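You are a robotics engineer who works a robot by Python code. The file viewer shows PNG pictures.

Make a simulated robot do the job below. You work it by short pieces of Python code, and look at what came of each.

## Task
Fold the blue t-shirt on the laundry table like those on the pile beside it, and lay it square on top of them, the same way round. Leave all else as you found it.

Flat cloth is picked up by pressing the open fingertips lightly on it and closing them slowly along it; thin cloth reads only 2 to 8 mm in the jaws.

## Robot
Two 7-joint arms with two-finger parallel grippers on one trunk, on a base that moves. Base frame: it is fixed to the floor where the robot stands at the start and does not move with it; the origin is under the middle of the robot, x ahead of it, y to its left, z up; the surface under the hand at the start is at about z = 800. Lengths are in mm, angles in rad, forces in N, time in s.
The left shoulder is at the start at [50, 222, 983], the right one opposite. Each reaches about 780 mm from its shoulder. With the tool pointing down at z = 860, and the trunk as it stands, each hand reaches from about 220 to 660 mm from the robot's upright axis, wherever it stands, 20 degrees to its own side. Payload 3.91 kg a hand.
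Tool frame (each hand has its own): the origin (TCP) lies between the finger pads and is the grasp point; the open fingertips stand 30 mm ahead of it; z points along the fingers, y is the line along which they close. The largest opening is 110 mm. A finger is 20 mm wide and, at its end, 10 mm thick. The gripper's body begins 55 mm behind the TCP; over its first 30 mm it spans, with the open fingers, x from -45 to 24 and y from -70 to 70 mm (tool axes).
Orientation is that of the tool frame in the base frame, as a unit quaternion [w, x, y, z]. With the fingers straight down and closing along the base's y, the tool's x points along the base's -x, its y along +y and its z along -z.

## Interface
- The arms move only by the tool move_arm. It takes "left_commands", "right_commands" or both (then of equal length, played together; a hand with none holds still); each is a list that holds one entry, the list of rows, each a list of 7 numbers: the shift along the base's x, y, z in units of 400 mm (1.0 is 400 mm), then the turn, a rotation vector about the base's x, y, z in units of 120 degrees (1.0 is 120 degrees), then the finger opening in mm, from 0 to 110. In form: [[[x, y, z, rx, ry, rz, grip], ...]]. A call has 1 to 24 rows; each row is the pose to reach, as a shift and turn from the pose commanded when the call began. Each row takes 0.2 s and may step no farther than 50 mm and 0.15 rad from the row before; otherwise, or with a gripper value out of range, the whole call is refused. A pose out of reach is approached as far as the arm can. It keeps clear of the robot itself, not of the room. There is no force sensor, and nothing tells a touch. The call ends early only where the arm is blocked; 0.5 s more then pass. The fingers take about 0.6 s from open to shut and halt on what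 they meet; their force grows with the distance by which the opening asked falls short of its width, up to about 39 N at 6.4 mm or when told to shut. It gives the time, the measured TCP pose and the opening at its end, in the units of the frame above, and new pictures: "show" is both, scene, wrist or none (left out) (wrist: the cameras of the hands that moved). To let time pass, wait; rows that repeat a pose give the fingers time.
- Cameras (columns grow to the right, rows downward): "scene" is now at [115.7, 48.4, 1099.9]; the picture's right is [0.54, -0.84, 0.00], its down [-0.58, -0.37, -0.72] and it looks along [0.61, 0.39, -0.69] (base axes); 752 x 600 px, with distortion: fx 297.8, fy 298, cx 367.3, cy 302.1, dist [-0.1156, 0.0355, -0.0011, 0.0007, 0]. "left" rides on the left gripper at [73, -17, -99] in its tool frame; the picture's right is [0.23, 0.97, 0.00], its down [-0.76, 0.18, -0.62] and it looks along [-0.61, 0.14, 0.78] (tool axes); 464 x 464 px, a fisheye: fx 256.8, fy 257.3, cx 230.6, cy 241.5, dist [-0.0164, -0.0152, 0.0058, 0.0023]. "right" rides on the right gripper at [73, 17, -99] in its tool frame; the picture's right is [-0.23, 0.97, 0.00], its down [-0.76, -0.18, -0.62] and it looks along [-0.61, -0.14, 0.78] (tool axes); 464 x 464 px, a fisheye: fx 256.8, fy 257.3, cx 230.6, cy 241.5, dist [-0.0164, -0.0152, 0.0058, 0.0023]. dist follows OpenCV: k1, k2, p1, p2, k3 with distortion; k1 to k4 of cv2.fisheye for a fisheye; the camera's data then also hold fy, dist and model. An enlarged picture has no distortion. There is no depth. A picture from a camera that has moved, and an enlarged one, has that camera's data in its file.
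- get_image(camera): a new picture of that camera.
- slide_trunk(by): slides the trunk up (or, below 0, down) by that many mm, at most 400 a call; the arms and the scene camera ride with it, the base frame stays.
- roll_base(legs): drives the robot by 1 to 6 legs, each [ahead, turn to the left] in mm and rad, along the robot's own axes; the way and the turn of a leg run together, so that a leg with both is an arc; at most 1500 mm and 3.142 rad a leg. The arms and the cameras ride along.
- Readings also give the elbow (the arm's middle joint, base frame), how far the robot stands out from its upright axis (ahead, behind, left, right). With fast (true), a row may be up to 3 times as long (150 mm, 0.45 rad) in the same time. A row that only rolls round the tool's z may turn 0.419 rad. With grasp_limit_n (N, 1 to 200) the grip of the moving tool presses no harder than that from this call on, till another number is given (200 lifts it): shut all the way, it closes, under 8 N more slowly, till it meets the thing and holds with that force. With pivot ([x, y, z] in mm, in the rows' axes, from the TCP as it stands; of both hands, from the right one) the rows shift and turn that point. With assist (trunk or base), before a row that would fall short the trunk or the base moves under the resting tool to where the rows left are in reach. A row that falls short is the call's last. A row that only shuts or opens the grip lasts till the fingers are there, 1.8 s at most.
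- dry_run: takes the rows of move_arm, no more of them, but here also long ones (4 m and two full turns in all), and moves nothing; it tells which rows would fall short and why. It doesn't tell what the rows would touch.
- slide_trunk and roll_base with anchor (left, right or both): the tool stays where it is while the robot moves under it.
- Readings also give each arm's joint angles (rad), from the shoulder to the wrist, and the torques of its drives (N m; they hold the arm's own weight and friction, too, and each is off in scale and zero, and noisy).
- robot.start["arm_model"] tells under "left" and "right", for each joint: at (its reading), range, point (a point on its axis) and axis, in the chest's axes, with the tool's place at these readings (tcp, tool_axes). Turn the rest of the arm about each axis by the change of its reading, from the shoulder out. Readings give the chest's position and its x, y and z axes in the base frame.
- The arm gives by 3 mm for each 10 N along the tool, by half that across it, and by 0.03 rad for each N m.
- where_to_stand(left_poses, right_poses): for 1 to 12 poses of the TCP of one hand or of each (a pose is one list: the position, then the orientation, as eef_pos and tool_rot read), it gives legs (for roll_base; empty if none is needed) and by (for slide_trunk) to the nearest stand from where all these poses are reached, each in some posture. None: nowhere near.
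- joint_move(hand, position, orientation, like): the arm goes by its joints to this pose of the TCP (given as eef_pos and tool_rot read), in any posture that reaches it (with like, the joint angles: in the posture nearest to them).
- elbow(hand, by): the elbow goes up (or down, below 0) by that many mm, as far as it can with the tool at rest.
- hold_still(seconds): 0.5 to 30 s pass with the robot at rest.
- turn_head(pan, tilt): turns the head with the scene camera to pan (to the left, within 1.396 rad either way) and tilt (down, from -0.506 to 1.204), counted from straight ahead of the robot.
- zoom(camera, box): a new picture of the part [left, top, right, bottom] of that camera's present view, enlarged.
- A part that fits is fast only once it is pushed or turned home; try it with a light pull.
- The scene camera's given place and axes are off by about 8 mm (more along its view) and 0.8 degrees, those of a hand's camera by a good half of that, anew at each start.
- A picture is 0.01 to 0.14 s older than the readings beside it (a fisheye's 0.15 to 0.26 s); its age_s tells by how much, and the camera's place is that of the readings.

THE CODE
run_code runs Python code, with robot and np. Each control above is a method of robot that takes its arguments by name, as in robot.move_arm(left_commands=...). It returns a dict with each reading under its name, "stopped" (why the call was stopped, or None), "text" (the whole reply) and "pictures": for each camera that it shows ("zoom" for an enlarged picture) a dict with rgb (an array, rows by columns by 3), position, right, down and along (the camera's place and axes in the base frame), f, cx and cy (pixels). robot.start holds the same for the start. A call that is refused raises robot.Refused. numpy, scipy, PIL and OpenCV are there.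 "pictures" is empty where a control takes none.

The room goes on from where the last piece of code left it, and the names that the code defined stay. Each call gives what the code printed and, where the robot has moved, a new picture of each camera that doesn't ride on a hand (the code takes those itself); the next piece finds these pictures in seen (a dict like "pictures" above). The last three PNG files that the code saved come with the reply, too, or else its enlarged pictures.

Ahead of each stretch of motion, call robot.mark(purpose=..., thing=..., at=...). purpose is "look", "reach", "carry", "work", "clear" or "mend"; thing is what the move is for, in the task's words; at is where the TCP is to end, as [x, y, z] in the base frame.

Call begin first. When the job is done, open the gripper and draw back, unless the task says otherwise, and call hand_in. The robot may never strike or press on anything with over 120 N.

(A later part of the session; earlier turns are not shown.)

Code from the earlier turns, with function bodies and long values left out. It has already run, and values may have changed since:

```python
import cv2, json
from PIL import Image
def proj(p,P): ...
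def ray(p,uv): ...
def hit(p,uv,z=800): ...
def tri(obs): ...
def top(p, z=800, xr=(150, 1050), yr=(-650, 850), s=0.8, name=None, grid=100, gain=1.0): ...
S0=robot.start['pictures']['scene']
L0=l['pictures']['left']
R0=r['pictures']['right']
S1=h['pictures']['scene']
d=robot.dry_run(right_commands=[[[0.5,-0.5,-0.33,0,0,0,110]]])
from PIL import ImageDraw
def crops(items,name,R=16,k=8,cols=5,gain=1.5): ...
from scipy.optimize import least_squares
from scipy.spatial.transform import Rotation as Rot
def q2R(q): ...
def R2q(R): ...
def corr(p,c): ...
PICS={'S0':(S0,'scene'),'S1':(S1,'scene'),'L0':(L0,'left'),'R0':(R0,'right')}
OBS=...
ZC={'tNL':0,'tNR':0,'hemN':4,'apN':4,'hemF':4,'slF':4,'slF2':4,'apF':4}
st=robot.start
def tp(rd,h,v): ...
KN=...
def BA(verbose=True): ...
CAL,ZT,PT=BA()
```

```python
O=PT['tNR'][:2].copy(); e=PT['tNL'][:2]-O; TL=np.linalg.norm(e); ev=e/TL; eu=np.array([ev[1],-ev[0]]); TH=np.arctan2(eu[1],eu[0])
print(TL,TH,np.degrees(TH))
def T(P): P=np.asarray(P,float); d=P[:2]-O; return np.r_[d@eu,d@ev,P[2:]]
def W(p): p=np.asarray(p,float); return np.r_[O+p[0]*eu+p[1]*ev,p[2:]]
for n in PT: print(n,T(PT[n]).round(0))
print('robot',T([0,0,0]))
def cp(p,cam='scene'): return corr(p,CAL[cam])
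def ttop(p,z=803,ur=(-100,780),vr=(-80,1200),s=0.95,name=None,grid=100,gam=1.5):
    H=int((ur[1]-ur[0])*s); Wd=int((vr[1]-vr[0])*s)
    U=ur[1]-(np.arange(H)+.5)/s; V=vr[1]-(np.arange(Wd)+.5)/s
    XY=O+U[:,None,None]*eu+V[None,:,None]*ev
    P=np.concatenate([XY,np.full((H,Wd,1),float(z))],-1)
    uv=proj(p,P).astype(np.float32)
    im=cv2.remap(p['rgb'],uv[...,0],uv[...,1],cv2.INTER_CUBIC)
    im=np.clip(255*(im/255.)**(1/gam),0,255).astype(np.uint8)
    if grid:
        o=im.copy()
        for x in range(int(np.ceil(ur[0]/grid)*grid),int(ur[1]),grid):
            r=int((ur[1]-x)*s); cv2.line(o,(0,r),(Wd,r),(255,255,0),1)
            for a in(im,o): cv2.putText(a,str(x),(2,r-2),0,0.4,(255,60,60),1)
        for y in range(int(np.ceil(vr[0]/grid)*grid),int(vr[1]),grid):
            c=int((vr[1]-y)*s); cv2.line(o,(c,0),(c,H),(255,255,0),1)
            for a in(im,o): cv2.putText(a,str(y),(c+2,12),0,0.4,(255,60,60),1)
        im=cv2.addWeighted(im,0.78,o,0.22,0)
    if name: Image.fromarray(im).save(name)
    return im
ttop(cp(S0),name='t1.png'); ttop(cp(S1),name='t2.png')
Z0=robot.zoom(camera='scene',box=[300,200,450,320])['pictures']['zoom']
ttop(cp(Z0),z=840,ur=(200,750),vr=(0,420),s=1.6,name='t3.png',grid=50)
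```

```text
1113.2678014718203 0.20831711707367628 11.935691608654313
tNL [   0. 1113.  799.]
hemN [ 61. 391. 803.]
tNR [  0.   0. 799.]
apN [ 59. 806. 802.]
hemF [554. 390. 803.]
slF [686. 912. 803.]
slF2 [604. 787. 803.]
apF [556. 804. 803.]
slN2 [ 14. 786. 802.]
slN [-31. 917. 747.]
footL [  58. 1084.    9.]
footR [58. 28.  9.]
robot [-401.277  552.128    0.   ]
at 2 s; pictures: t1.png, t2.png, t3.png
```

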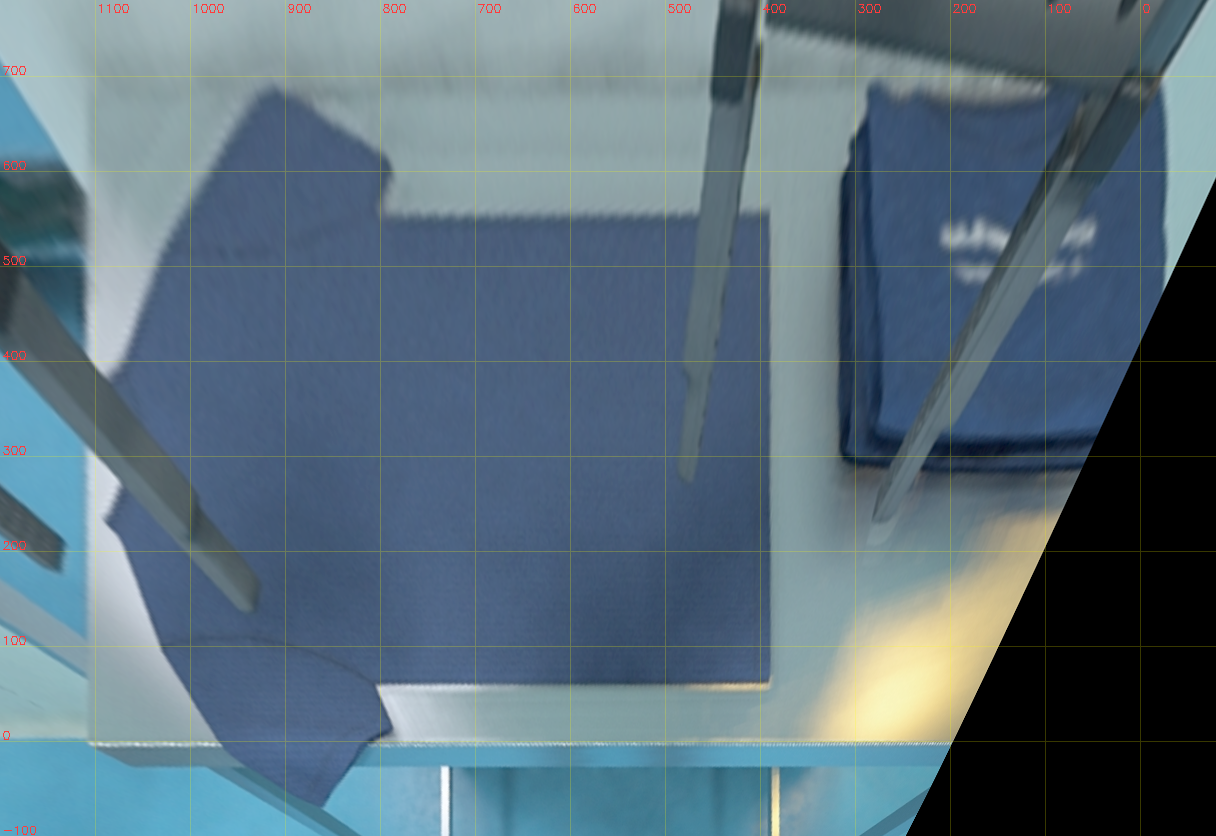

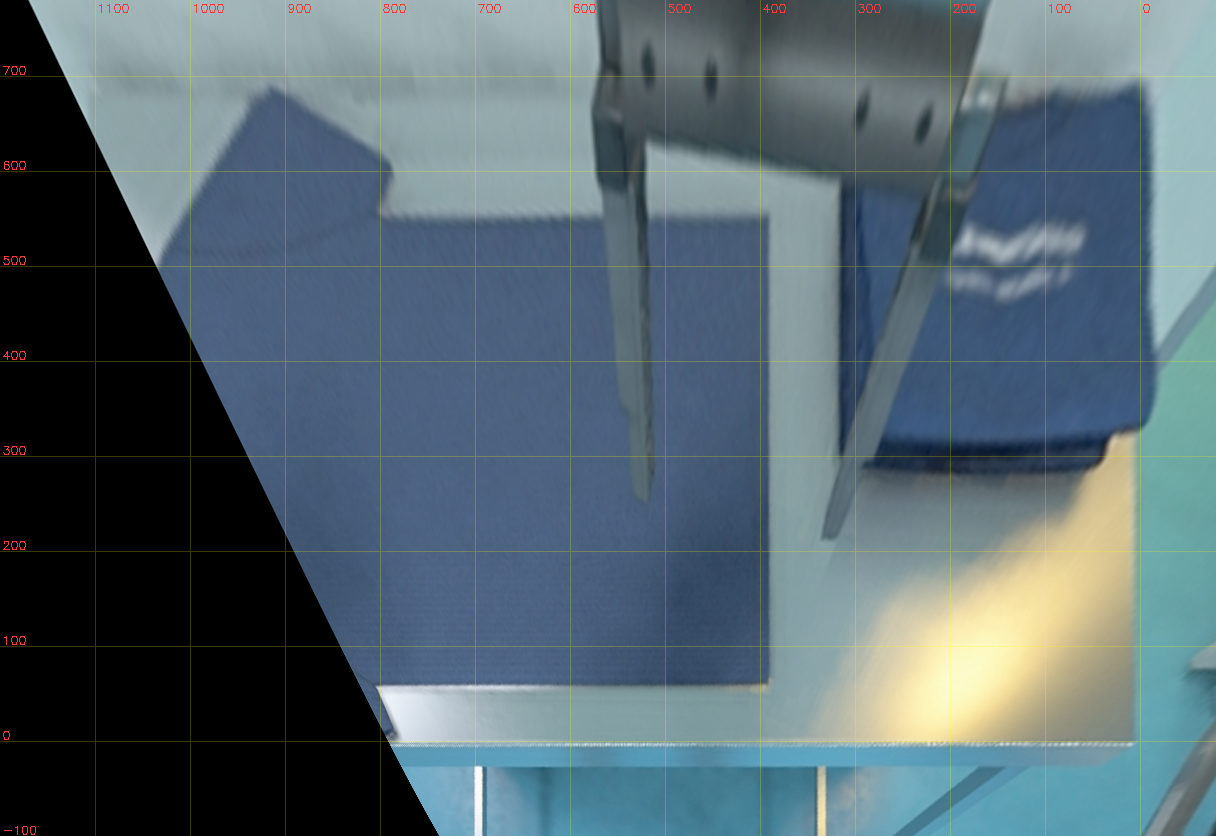

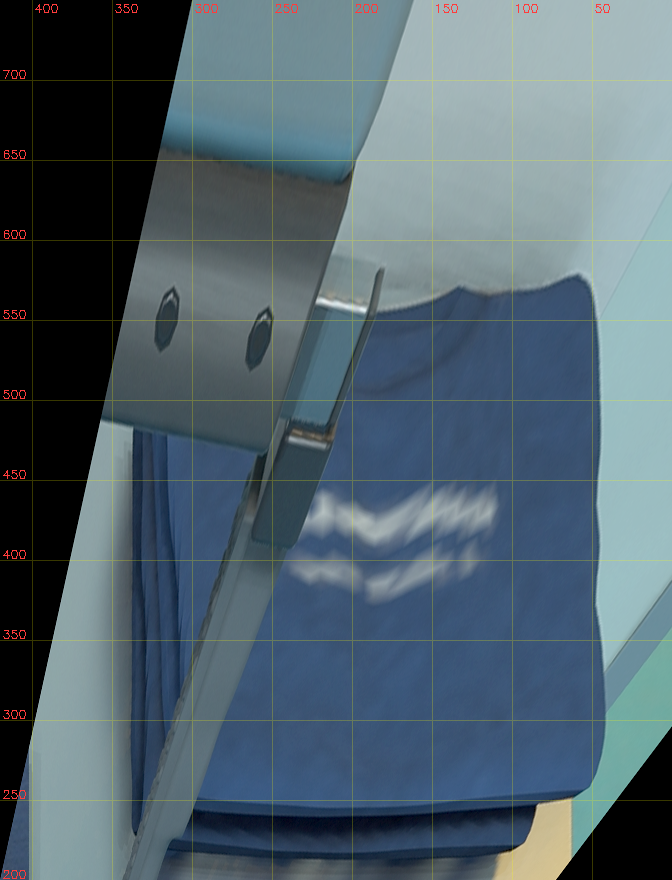

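```python
robot.mark(purpose='look',thing='blue t-shirt',at=[449,-8,960])
h=robot.turn_head(pan=0.42,tilt=0.68)
S2=h['pictures']['scene']
def zoom(cam,box,name,gam=1.5):
    p=robot.zoom(camera=cam,box=box)['pictures']['zoom']
    Image.fromarray(np.clip(255*(p['rgb']/255.)**(1/gam),0,255).astype(np.uint8)).save(name); return p
ZS=zoom('left',[180,105,385,290],'z1.png')
ZS2=zoom('scene',[140,210,300,350],'z2.png')
ttop(cp(ZS,'left'),ur=(-100,200),vr=(720,1120),s=2.5,grid=50,name='t1.png');
```

```text
at 3 s; pictures: scene, z1.png, z2.png, t1.png
```

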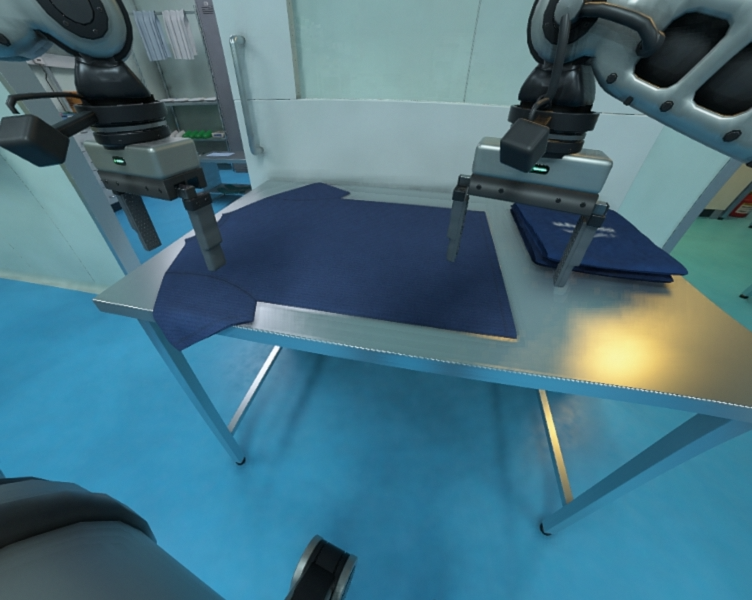

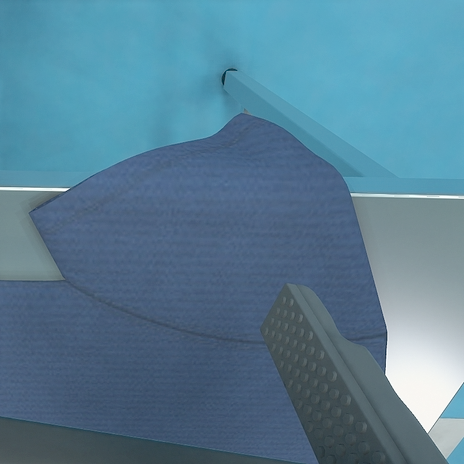

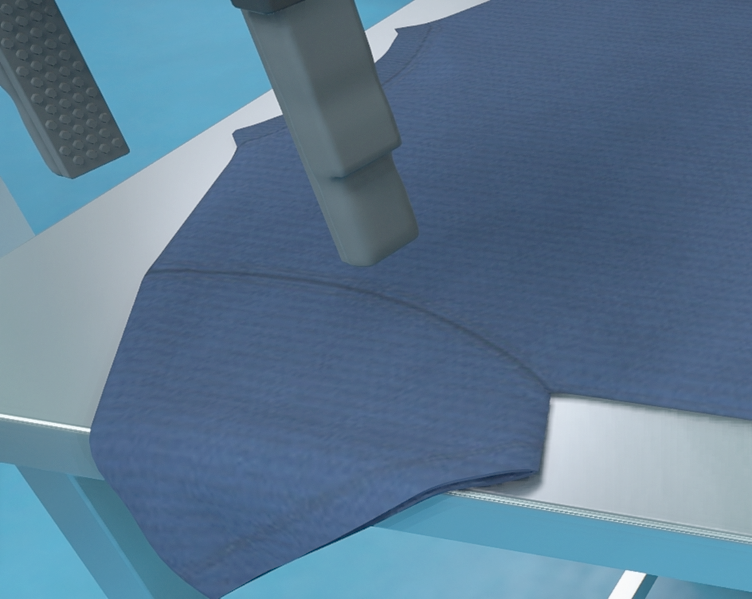

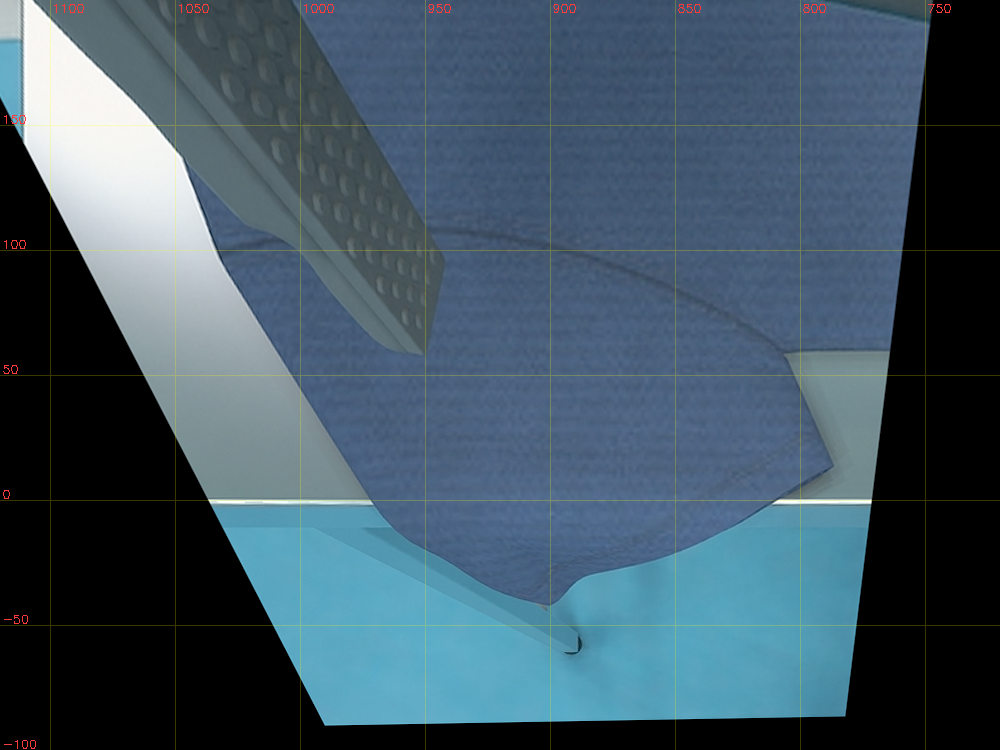

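```python
ZP=zoom('scene',[500,170,700,330],'z1.png',gam=1.8)
ims=[]
for zz in (815,825,835):
    a=ttop(cp(ZP),z=zz,ur=(230,680),vr=(-20,360),s=1.1,grid=50); b=ttop(cp(Z0),z=zz,ur=(230,680),vr=(-20,360),s=1.1,grid=50)
    ims.append(np.vstack([a,b]))
Image.fromarray(np.hstack(ims)).save('t1.png')
ZLp=zoom('left',[0,280,70,350],'z2.png',gam=1.8)
```

```text
at 3 s; pictures: z1.png, t1.png, z2.png
```

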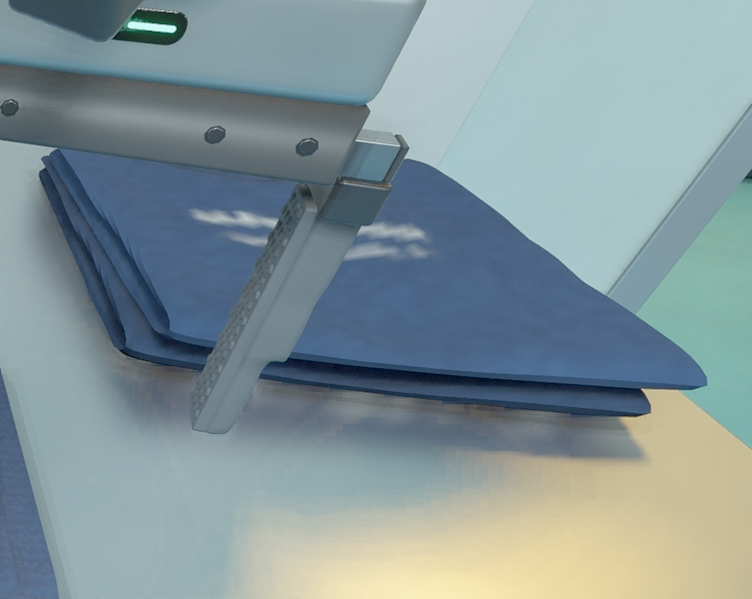

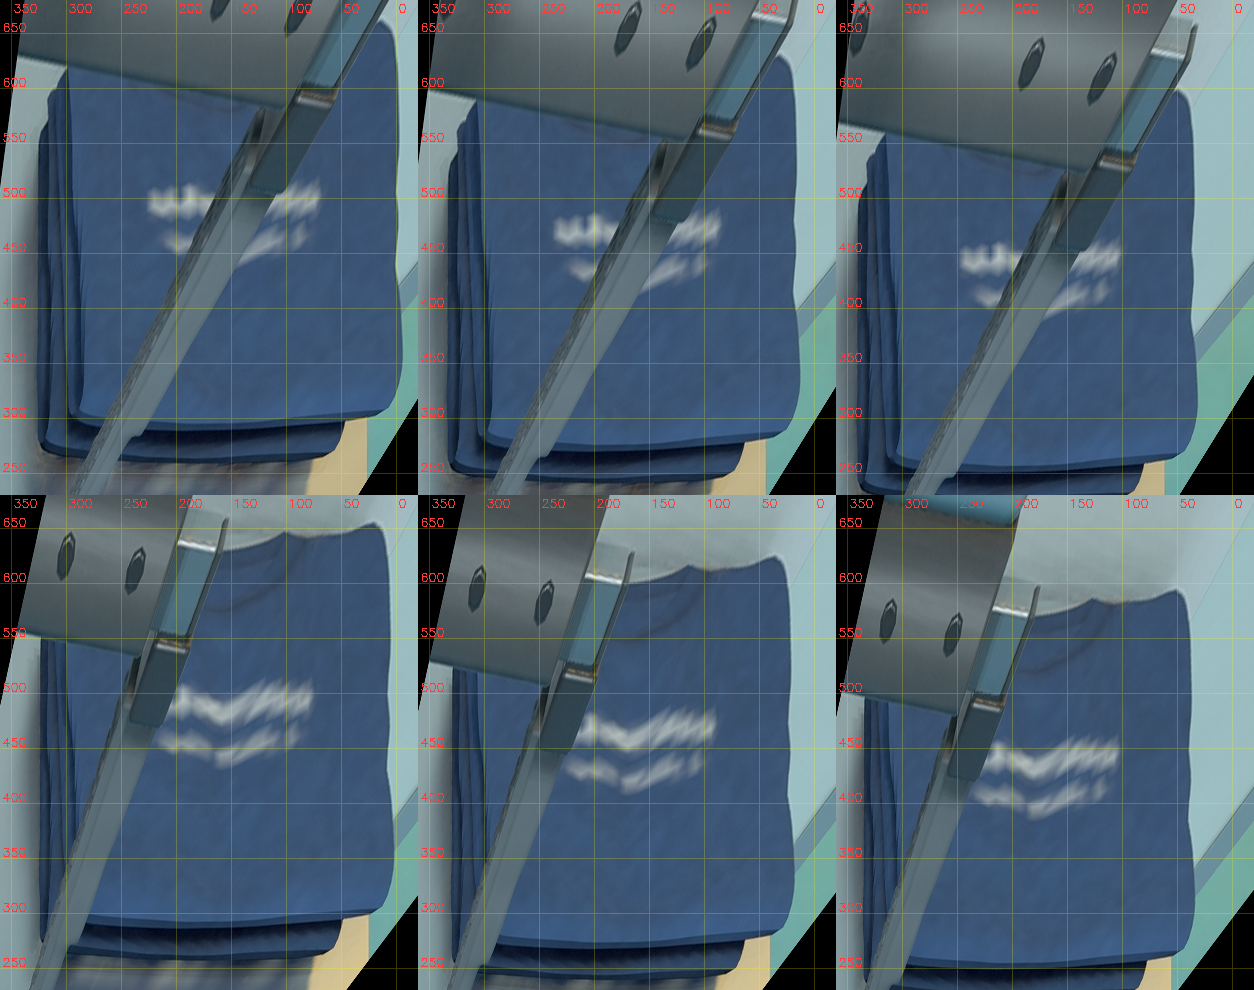

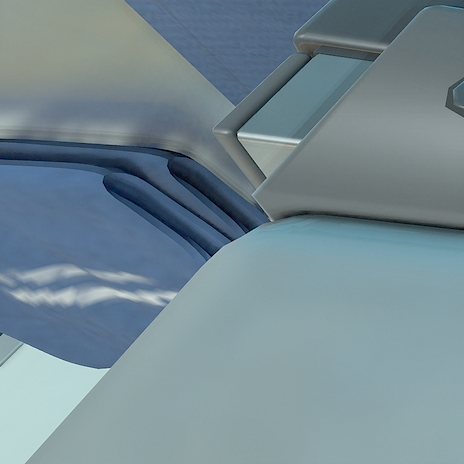

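```python
a=cp(ZP); b=cp(ZLp,'left')
for n,u1,u2 in [('top NL',(167,333),(105,180)),('bot NL',(124,351),(170,160)),('print L',(190,215),(172,298)),('print L2',(228,236),(135,282))]:
    X,e=tri([(a,u1),(b,u2)]); print(n,T(X).round(0),e)
CMD={h:(np.array(st[h+'_eef_pos'],float),q2R(st[h+'_tool_rot']),110.) for h in('left','right')}
RD=h
def Rz(a): return Rot.from_rotvec([0,0,a]).as_matrix()
RDOWN=np.diag([-1.,1,-1])
def ori(yaw,tu=0,tv=0):
    # yaw (deg) from closing along v; fingers lean toward +u by tu and toward +v by tv (deg)
    lean=Rot.from_rotvec(np.radians([tv,-tu,0])).as_matrix()
    return Rz(TH)@lean@Rz(np.radians(yaw))@RDOWN
def pose(u,v,ztip,R,g):
    tip=W([u,v,ztip]); return (tip-30*R[:,2],R,float(g))
def interp(a,b,t):
    rv=Rot.from_matrix(b[1]@a[1].T).as_rotvec()
    return (a[0]+(b[0]-a[0])*t,Rot.from_rotvec(rv*t).as_matrix()@a[1],a[2]+(b[2]-a[2])*t)
def seg(a,b,n): return [interp(a,b,(i+1)/n) for i in range(n)]
def rows(h,ps):
    p0,R0_,_=CMD[h]
    return [[*((p-p0)/400),*(Rot.from_matrix(R@R0_.T).as_rotvec()/np.radians(120)),g] for p,R,g in ps]
def chk(h,ps):
    q=[CMD[h]]+ps
    return (round(max(np.linalg.norm(b[0]-a[0]) for a,b in zip(q,q[1:])),1),round(max(Rot.from_matrix(b[1]@a[1].T).magnitude() for a,b in zip(q,q[1:])),3))
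def kw(L,R):
    k={}
    if L: k['left_commands']=[[list(map(float,r)) for r in rows('left',L)]]
    if R: k['right_commands']=[[list(map(float,r)) for r in rows('right',R)]]
    return k
def dry(L=None,R=None): 
    print(robot.dry_run(**kw(L,R))['text'])
def rep(d,tq=True):
    for h in('left','right'):
        tip=tp(d,h,(0,0,30)); c=CMD[h]; ct=c[0]+30*c[1][:,2]
        print(h,'tip',T(tip).round(1),'err',(tip-ct).round(1),'g',d[h+'_gripper_width'],'elbow',T(d[h+'_elbow']).round(0),'q',d[h+'_joint angles'],*(['tq',d[h+'_joint torques']] if tq else []))
    print('t',d['t'],'stopped',d['stopped'],'chest',d['chest position'],'base',d['robot x, y, heading'])
def go(L=None,R=None,show='none',quiet=False,**k):
    global RD
    d=robot.move_arm(**kw(L,R),show=show,**k); RD=d
    if L: CMD['left']=L[-1]
    if R: CMD['right']=R[-1]
    if d['stopped']: print(d['text'])
    if not quiet: rep(d)
    return d
def spline(ps,n,ease=True):
    from scipy.interpolate import PchipInterpolator
    P=np.array([p[0] for p in ps]); rv=np.array([Rot.from_matrix(p[1]@ps[0][1].T).as_rotvec() for p in ps]); g=np.array([p[2] for p in ps])
    ds=np.maximum(np.linalg.norm(np.diff(P,axis=0),axis=1),300*np.linalg.norm(np.diff(rv,axis=0),axis=1))+1e-3
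    s=np.r_[0,np.cumsum(ds)]; s/=s[-1]
    f=PchipInterpolator(s,np.c_[P,rv,g]); t=np.arange(1,n+1)/n
    if ease: t=0.6*t+0.4*(0.5-0.5*np.cos(np.pi*t))
    return [(x[:3],Rot.from_rotvec(x[3:6]).as_matrix()@ps[0][1],float(np.clip(x[6],0,110))) for x in f(t)]
Rm=ori(-90)
gL=pose(40,900,812,Rm,52); gR=pose(96,412,812,Rm,48)
L=spline([CMD['left'],pose(40,900,850,Rm,52),gL],15); R=spline([CMD['right'],pose(96,412,850,Rm,48),gR],15)
print(chk('left',L),chk('right',R))
dry(L+[pose(-70,900,850,Rm,0),pose(60,900,930,Rm,0),pose(200,900,830,Rm,0)],R+[pose(-15,412,840,Rm,0),pose(60,412,880,Rm,0),pose(150,412,830,Rm,0)])
```

```text
top NL [283. 300. 828.] [array([ 1.5, -4.1]), array([ 2.6, -4. ])]
bot NL [293. 314. 807.] [array([ 1. , -2.7]), array([ 1.6, -2.6])]
print L [420. 258. 845.] [array([ 0.5, -1.4]), array([ 0.9, -1.5])]
print L2 [405. 236. 839.] [array([ 0.8, -2.3]), array([ 1.5, -2.3])]
(np.float64(23.0), 0.157) (np.float64(23.1), 0.157)
every row is in reach
at 3 s; pictures: scene
```

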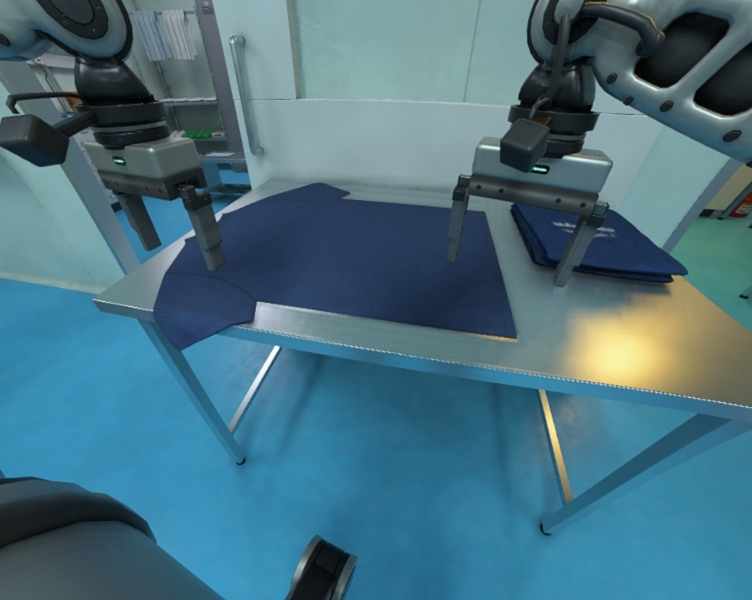

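```python
robot.mark(purpose='reach',thing='near sleeve and near hem corner of the blue t-shirt',at=list(map(float,gR[0])))
L=spline([CMD['left'],pose(40,900,850,Rm,52),gL],17); R=spline([CMD['right'],pose(96,412,850,Rm,48),gR],17)
print(chk('left',L),chk('right',R))
d=go(L,R,show='both')
def sv(p,name,gam=1.4,k=1):
    im=Image.fromarray(np.clip(255*(p['rgb']/255.)**(1/gam),0,255).astype(np.uint8))
    if k!=1: im=im.resize((int(im.width*k),int(im.height*k)),Image.BICUBIC)
    if name: im.save(name)
    return np.array(im)
def both(d,name='w.png',k=1.4):
    Image.fromarray(np.hstack([sv(d['pictures'][h],None,k=k) for h in('left','right') if h in d['pictures']])).save(name)
both(d)
S3=d['pictures']['scene']; L3=d['pictures']['left']; R3=d['pictures']['right']; D3=d
a=ttop(cp(L3,'left'),ur=(-60,200),vr=(780,1060),s=2,grid=50); b=ttop(cp(R3,'right'),ur=(-20,240),vr=(300,580),s=2,grid=50)
Image.fromarray(np.hstack([a,b])).save('t1.png')
```

```text
(np.float64(20.2), 0.139) (np.float64(20.2), 0.139)
left tip [ 39.5 900.4 811.5] err [-0.6  0.3 -0.5] g 52.8 elbow [-216. 1039. 1034.] q [-0.25, 1.751, 0.284, 1.878, 1.752, -1.548, -1.007] tq [6.45, 13.89, 5.16, -1.1, -0.17, -0.22, -0.1]
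right tip [ 94.7 412.3 810.7] err [-1.3 -0.  -1.3] g 48.4 elbow [-122.  221. 1025.] q [1.717, 0.213, -1.641, 1.213, -1.419, 1.587, -0.784] tq [14.24, 0.95, 5.19, -1.9, -0.01, 0.2, 0.21]
t 6.8 stopped None chest [0.3, 0.5, 982.8] base [-3.1, -0.6, -0.0]
at 7 s; pictures: scene, w.png, t1.png
```

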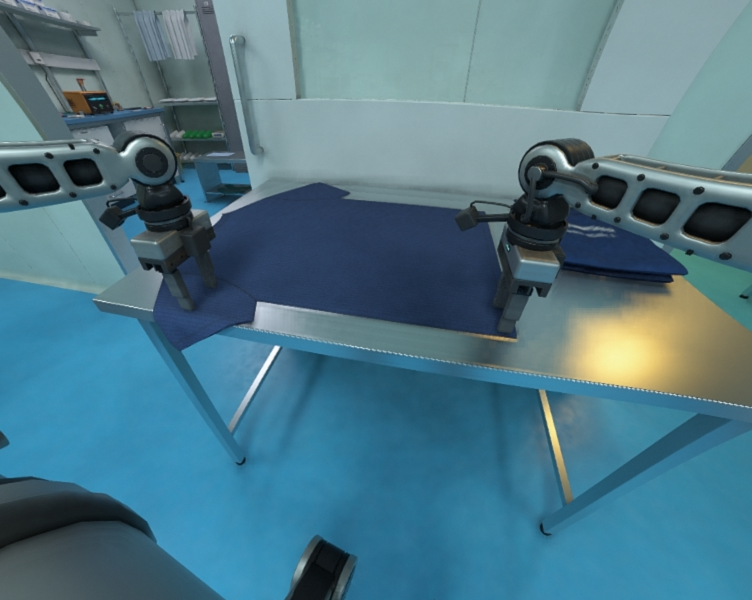

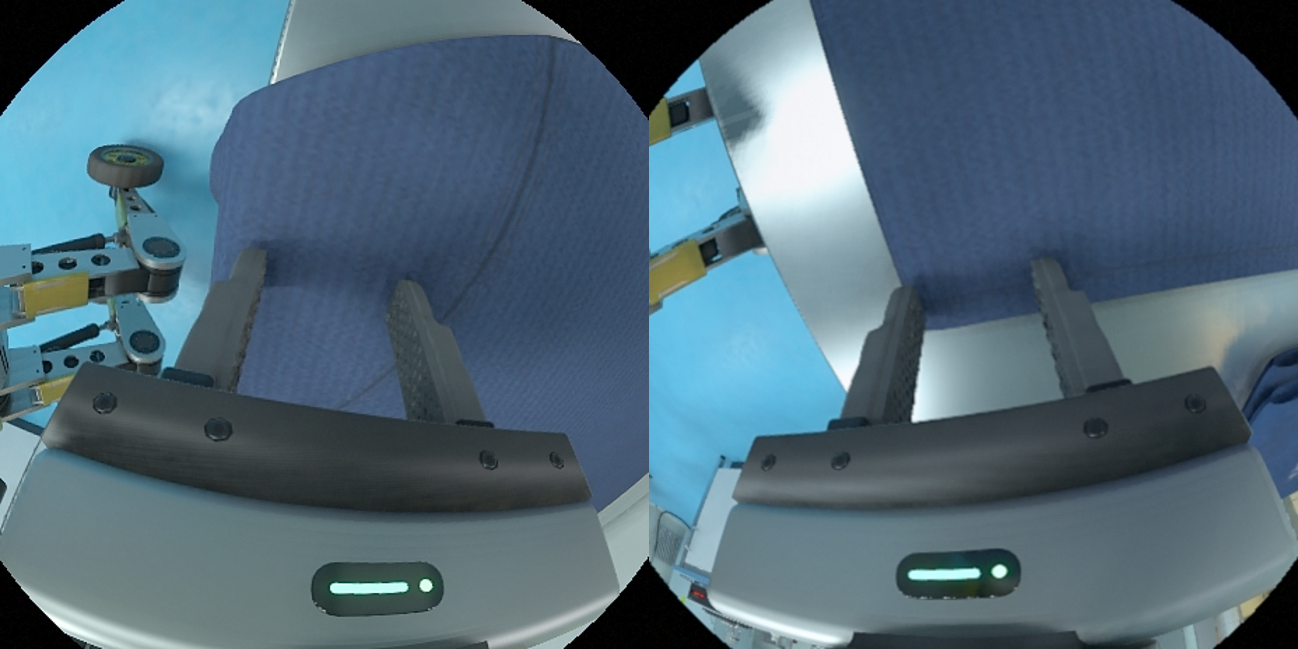

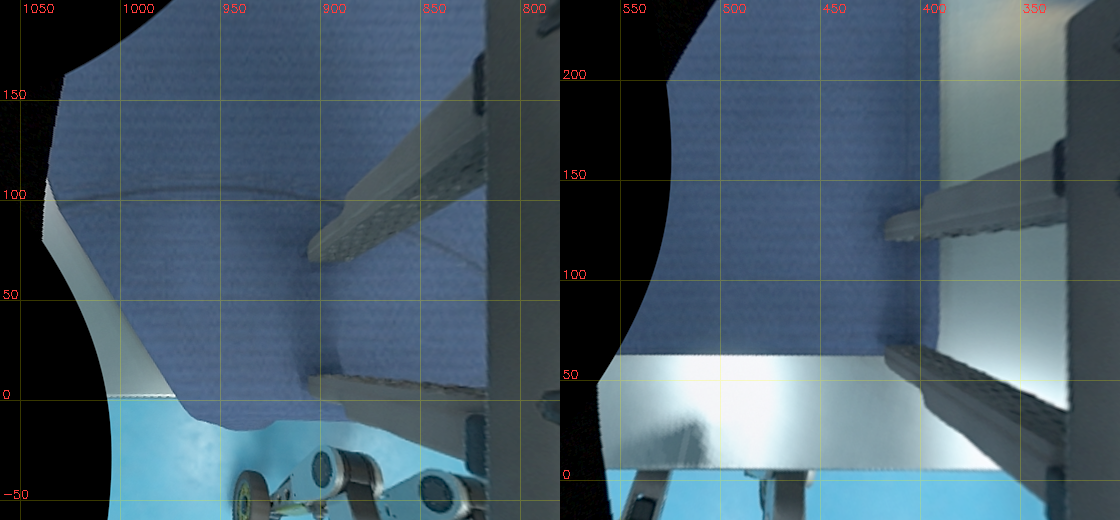

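```python
L=seg(CMD['left'],pose(42,900,799.5,Rm,52),3); R=seg(CMD['right'],pose(98,412,800,Rm,48),3)
d=go(L,R,show='wrist'); both(d)
```

```text
left tip [ 41.7 901.5 802.8] err [-0.6  1.4  3.3] g 51.3 elbow [-213. 1036. 1037.] q [-0.279, 1.758, 0.278, 1.878, 1.738, -1.508, -1.009] tq [5.17, 12.13, 3.6, -0.63, -0.34, -0.03, -0.04]
right tip [ 99.  413.1 803.5] err [0.8 1.3 3.5] g 48.6 elbow [-123.  222. 1022.] q [1.702, 0.208, -1.648, 1.204, -1.433, 1.567, -0.789] tq [13.02, 0.7, 4.24, -1.88, 0.04, 0.07, 0.13]
t 8.4 stopped None chest [-0.5, 0.3, 982.9] base [-3.1, -0.6, -0.0]
at 9 s; pictures: scene, w.png
```

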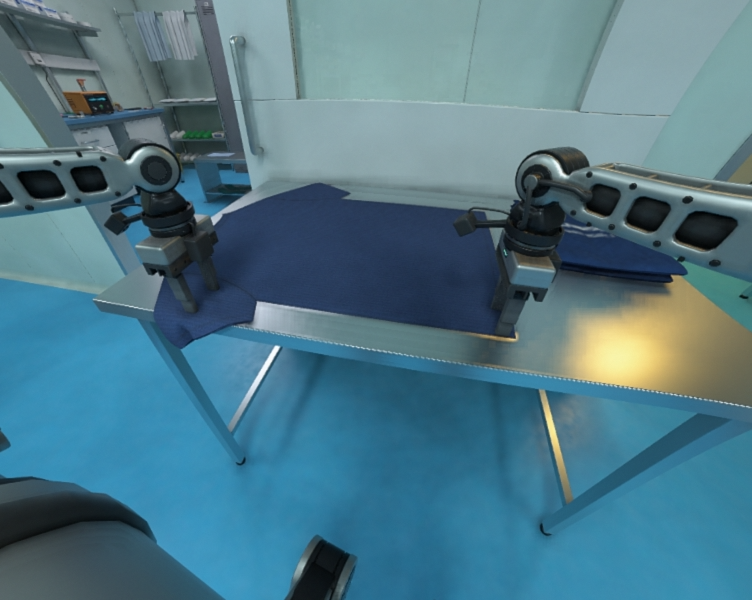

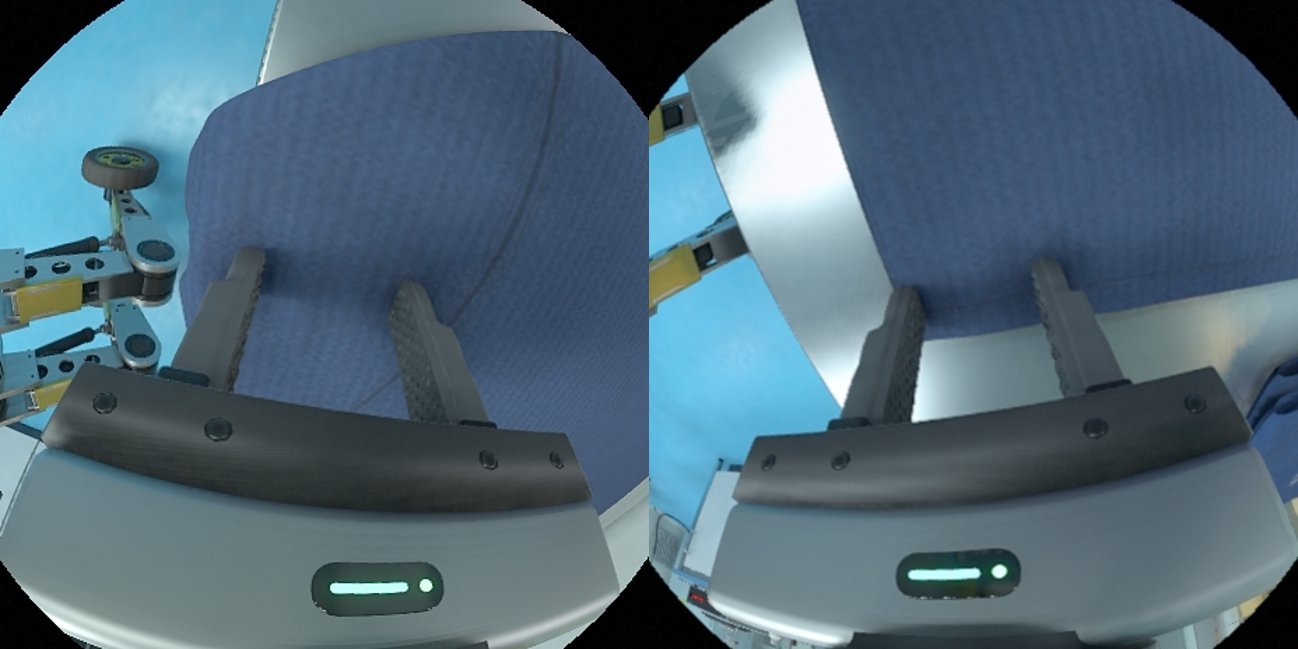

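```python
def grip(h,g,n,hold=2):
    a=CMD[h]; b=(a[0],a[1],float(g)); return seg(a,b,n)+[b]*hold
robot.mark(purpose='work',thing='pinch the near side of the blue t-shirt',at=list(map(float,CMD['right'][0])))
d=go(grip('left',0,9),grip('right',0,9),show='wrist'); both(d)
```

```text
left tip [ 43.6 900.6 802.1] err [1.4 0.9 2.6] g 3.6 elbow [-208. 1034. 1037.] q [-0.293, 1.772, 0.281, 1.873, 1.751, -1.501, -1.014] tq [4.55, 12.48, 3.45, -0.81, -0.23, -0.09, -0.14]
right tip [ 99.1 413.2 803.7] err [0.8 1.4 3.7] g 3.6 elbow [-123.  222. 1022.] q [1.702, 0.208, -1.648, 1.206, -1.435, 1.567, -0.789] tq [12.53, 0.97, 3.45, -2.12, 0.07, 0.56, 0.14]
t 13.5 stopped None chest [-0.4, 0.4, 982.9] base [-3.1, -0.6, -0.0]
at 14 s; pictures: scene, w.png
```

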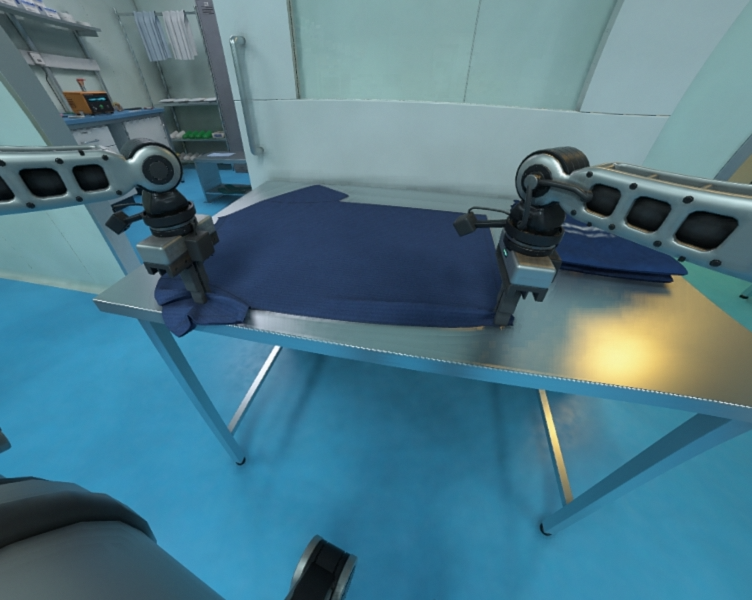

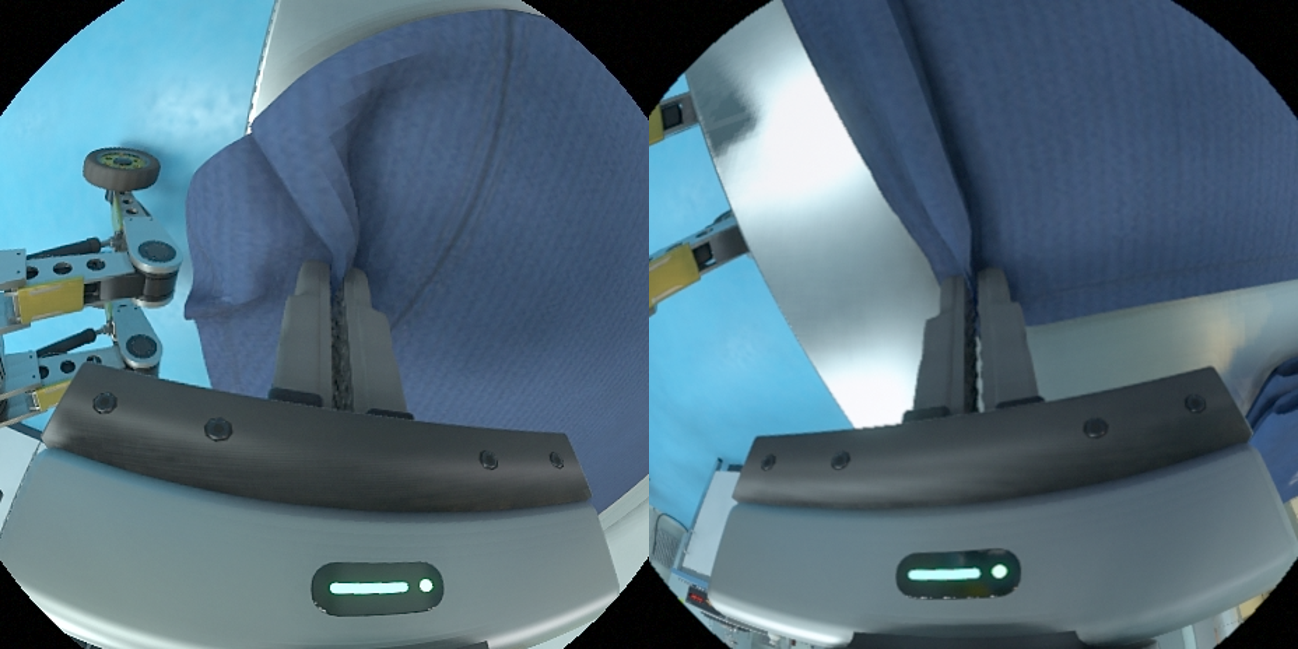

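```python
eL=pose(-45,902,838,Rm,0); eR=pose(10,411,832,Rm,0)
robot.mark(purpose='work',thing='draw the blue t-shirt nearer and fold its near side',at=list(map(float,eR[0])))
L=spline([CMD['left'],pose(30,901,820,Rm,0),eL],8); R=spline([CMD['right'],pose(86,412,818,Rm,0),eR],8)
d=go(L,R,show='both'); both(d)
ttop(cp(d['pictures']['scene']),name='t1.png',grid=50);
```

```text
left tip [-45.7 902.3 837.7] err [-0.8  0.2 -0.3] g 3.6 elbow [-260. 1051.  935.] q [-0.534, 1.351, 0.944, 2.178, 1.642, -2.005, -0.894] tq [4.23, 13.54, 4.45, -0.41, 0.0, -0.21, -0.14]
right tip [  8.7 411.4 832.7] err [-1.3  0.2  0.7] g 3.6 elbow [-151.  169. 1045.] q [1.792, 0.405, -1.625, 1.67, -1.365, 1.585, -0.52] tq [12.92, 1.12, 6.03, -2.2, 0.1, 0.41, 0.14]
t 15.6 stopped None chest [-0.5, 0.0, 984.1] base [-3.1, -0.6, -0.0]
at 16 s; pictures: scene, w.png, t1.png
```

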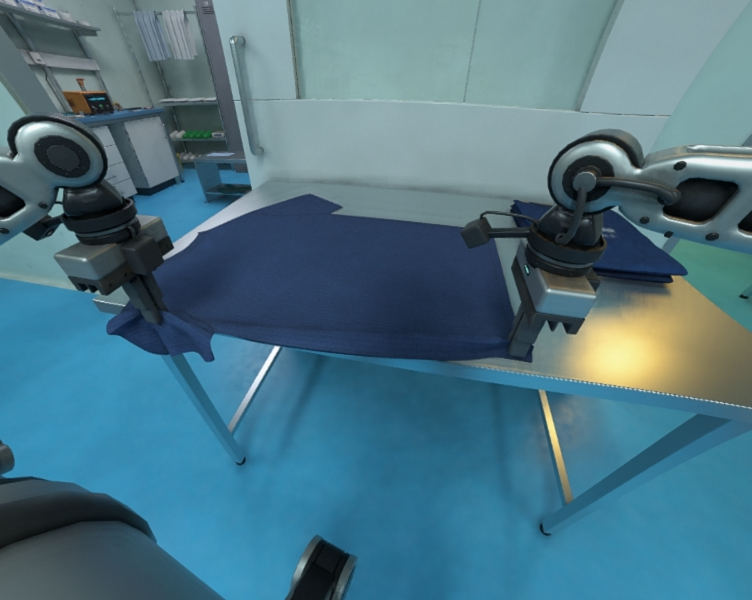

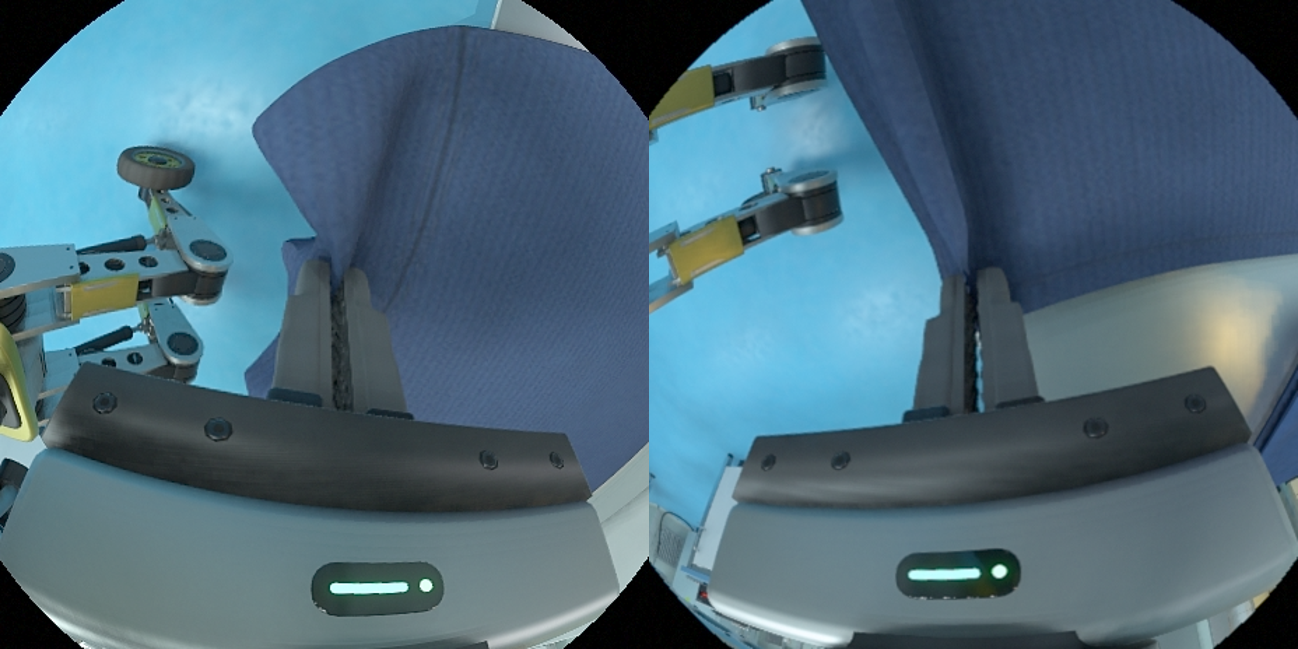

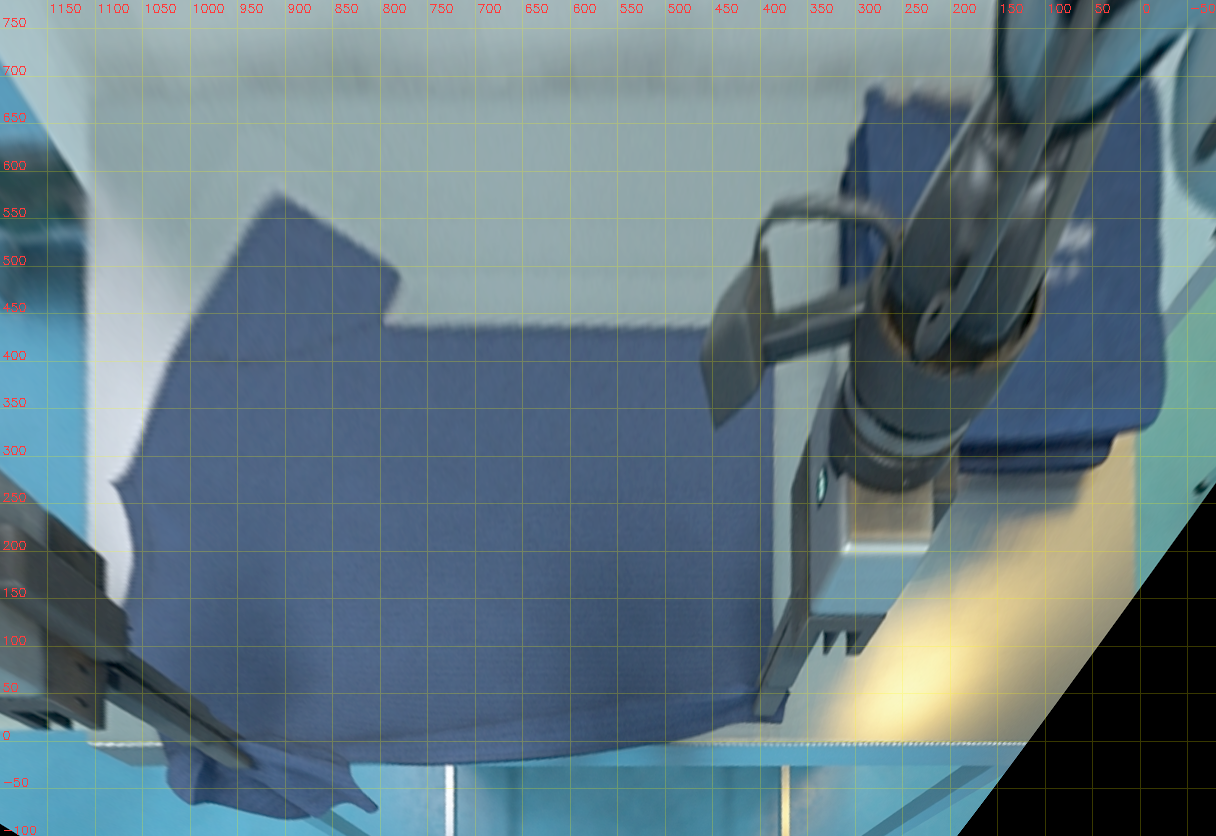

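```python
eL=pose(150,901,830,ori(-90,-28),0); eR=pose(100,410,826,ori(-90,-18),0)
robot.mark(purpose='work',thing='fold the near side of the blue t-shirt',at=list(map(float,eR[0])))
L=spline([CMD['left'],pose(-15,902,880,ori(-90,0),0),pose(60,902,910,ori(-90,-10),0),pose(125,901,880,ori(-90,-22),0),eL],16)
R=spline([CMD['right'],pose(26,410,848,ori(-90,0),0),pose(62,410,860,ori(-90,-7),0),pose(90,410,848,ori(-90,-14),0),eR],16)
print(chk('left',L),chk('right',R)); t=robot.dry_run(**kw(L,R))['text']; print(t)
if 'every row' in t:
    d=go(L,R,show='both'); both(d)
    ttop(cp(d['pictures']['scene']),name='t1.png',grid=50);
```

```text
(np.float64(22.1), 0.059) (np.float64(9.9), 0.037)
left hand would fall short: row 16 (row 16: joint 1, 2 at its end (1 is at the shoulder); short by 13.0 mm and 0.017 rad; another posture of the arm reaches the last pose; with assist the robot looks for a place from which the rows are in reach)
at 17 s; pictures: scene
```

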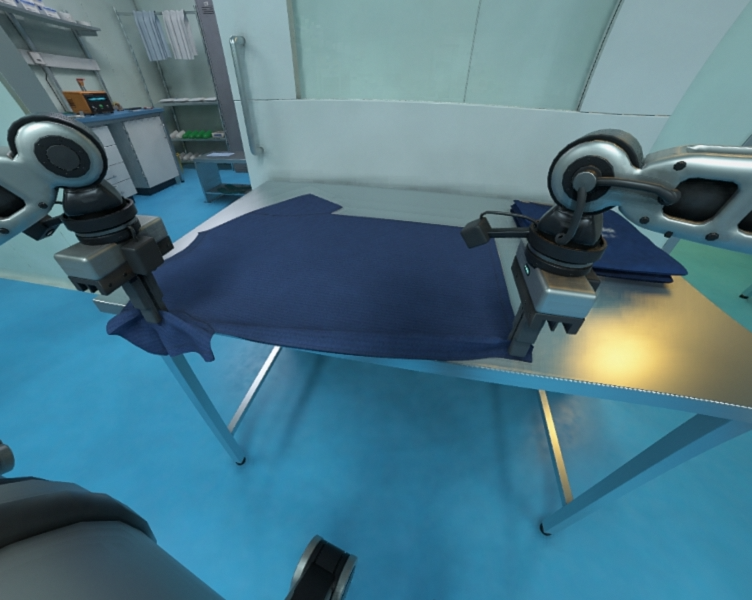

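```python
eL=pose(150,901,830,ori(-90,-16),0)
L=spline([CMD['left'],pose(-15,902,880,ori(-90,0),0),pose(60,902,910,ori(-90,-6),0),pose(125,901,880,ori(-90,-12),0),eL],16)
t=robot.dry_run(**kw(L,R))['text']; print(t)
if 'every row' in t:
    d=go(L,R,show='both'); both(d)
    ttop(cp(d['pictures']['scene']),name='t1.png',grid=50);
```

```text
every row is in reach
left tip [150.9 902.4 829.8] err [ 0.6  1.5 -0.2] g 3.6 elbow [ -74.  925. 1078.] q [-1.049, 2.323, 0.691, 0.949, 2.175, -1.689, -1.435] tq [12.17, 6.06, 3.28, -3.46, -0.27, -0.42, -0.06]
right tip [100.  411.  825.9] err [-0.2  1.  -0.1] g 3.6 elbow [-101.  312. 1017.] q [1.695, -0.094, -1.667, 0.541, -1.283, 1.908, -1.121] tq [15.89, 1.19, 2.93, -1.7, 0.1, 0.65, 0.13]
t 20.2 stopped None chest [-0.6, -0.4, 982.8] base [-3.1, -0.6, -0.0]
at 21 s; pictures: scene, w.png, t1.png
```

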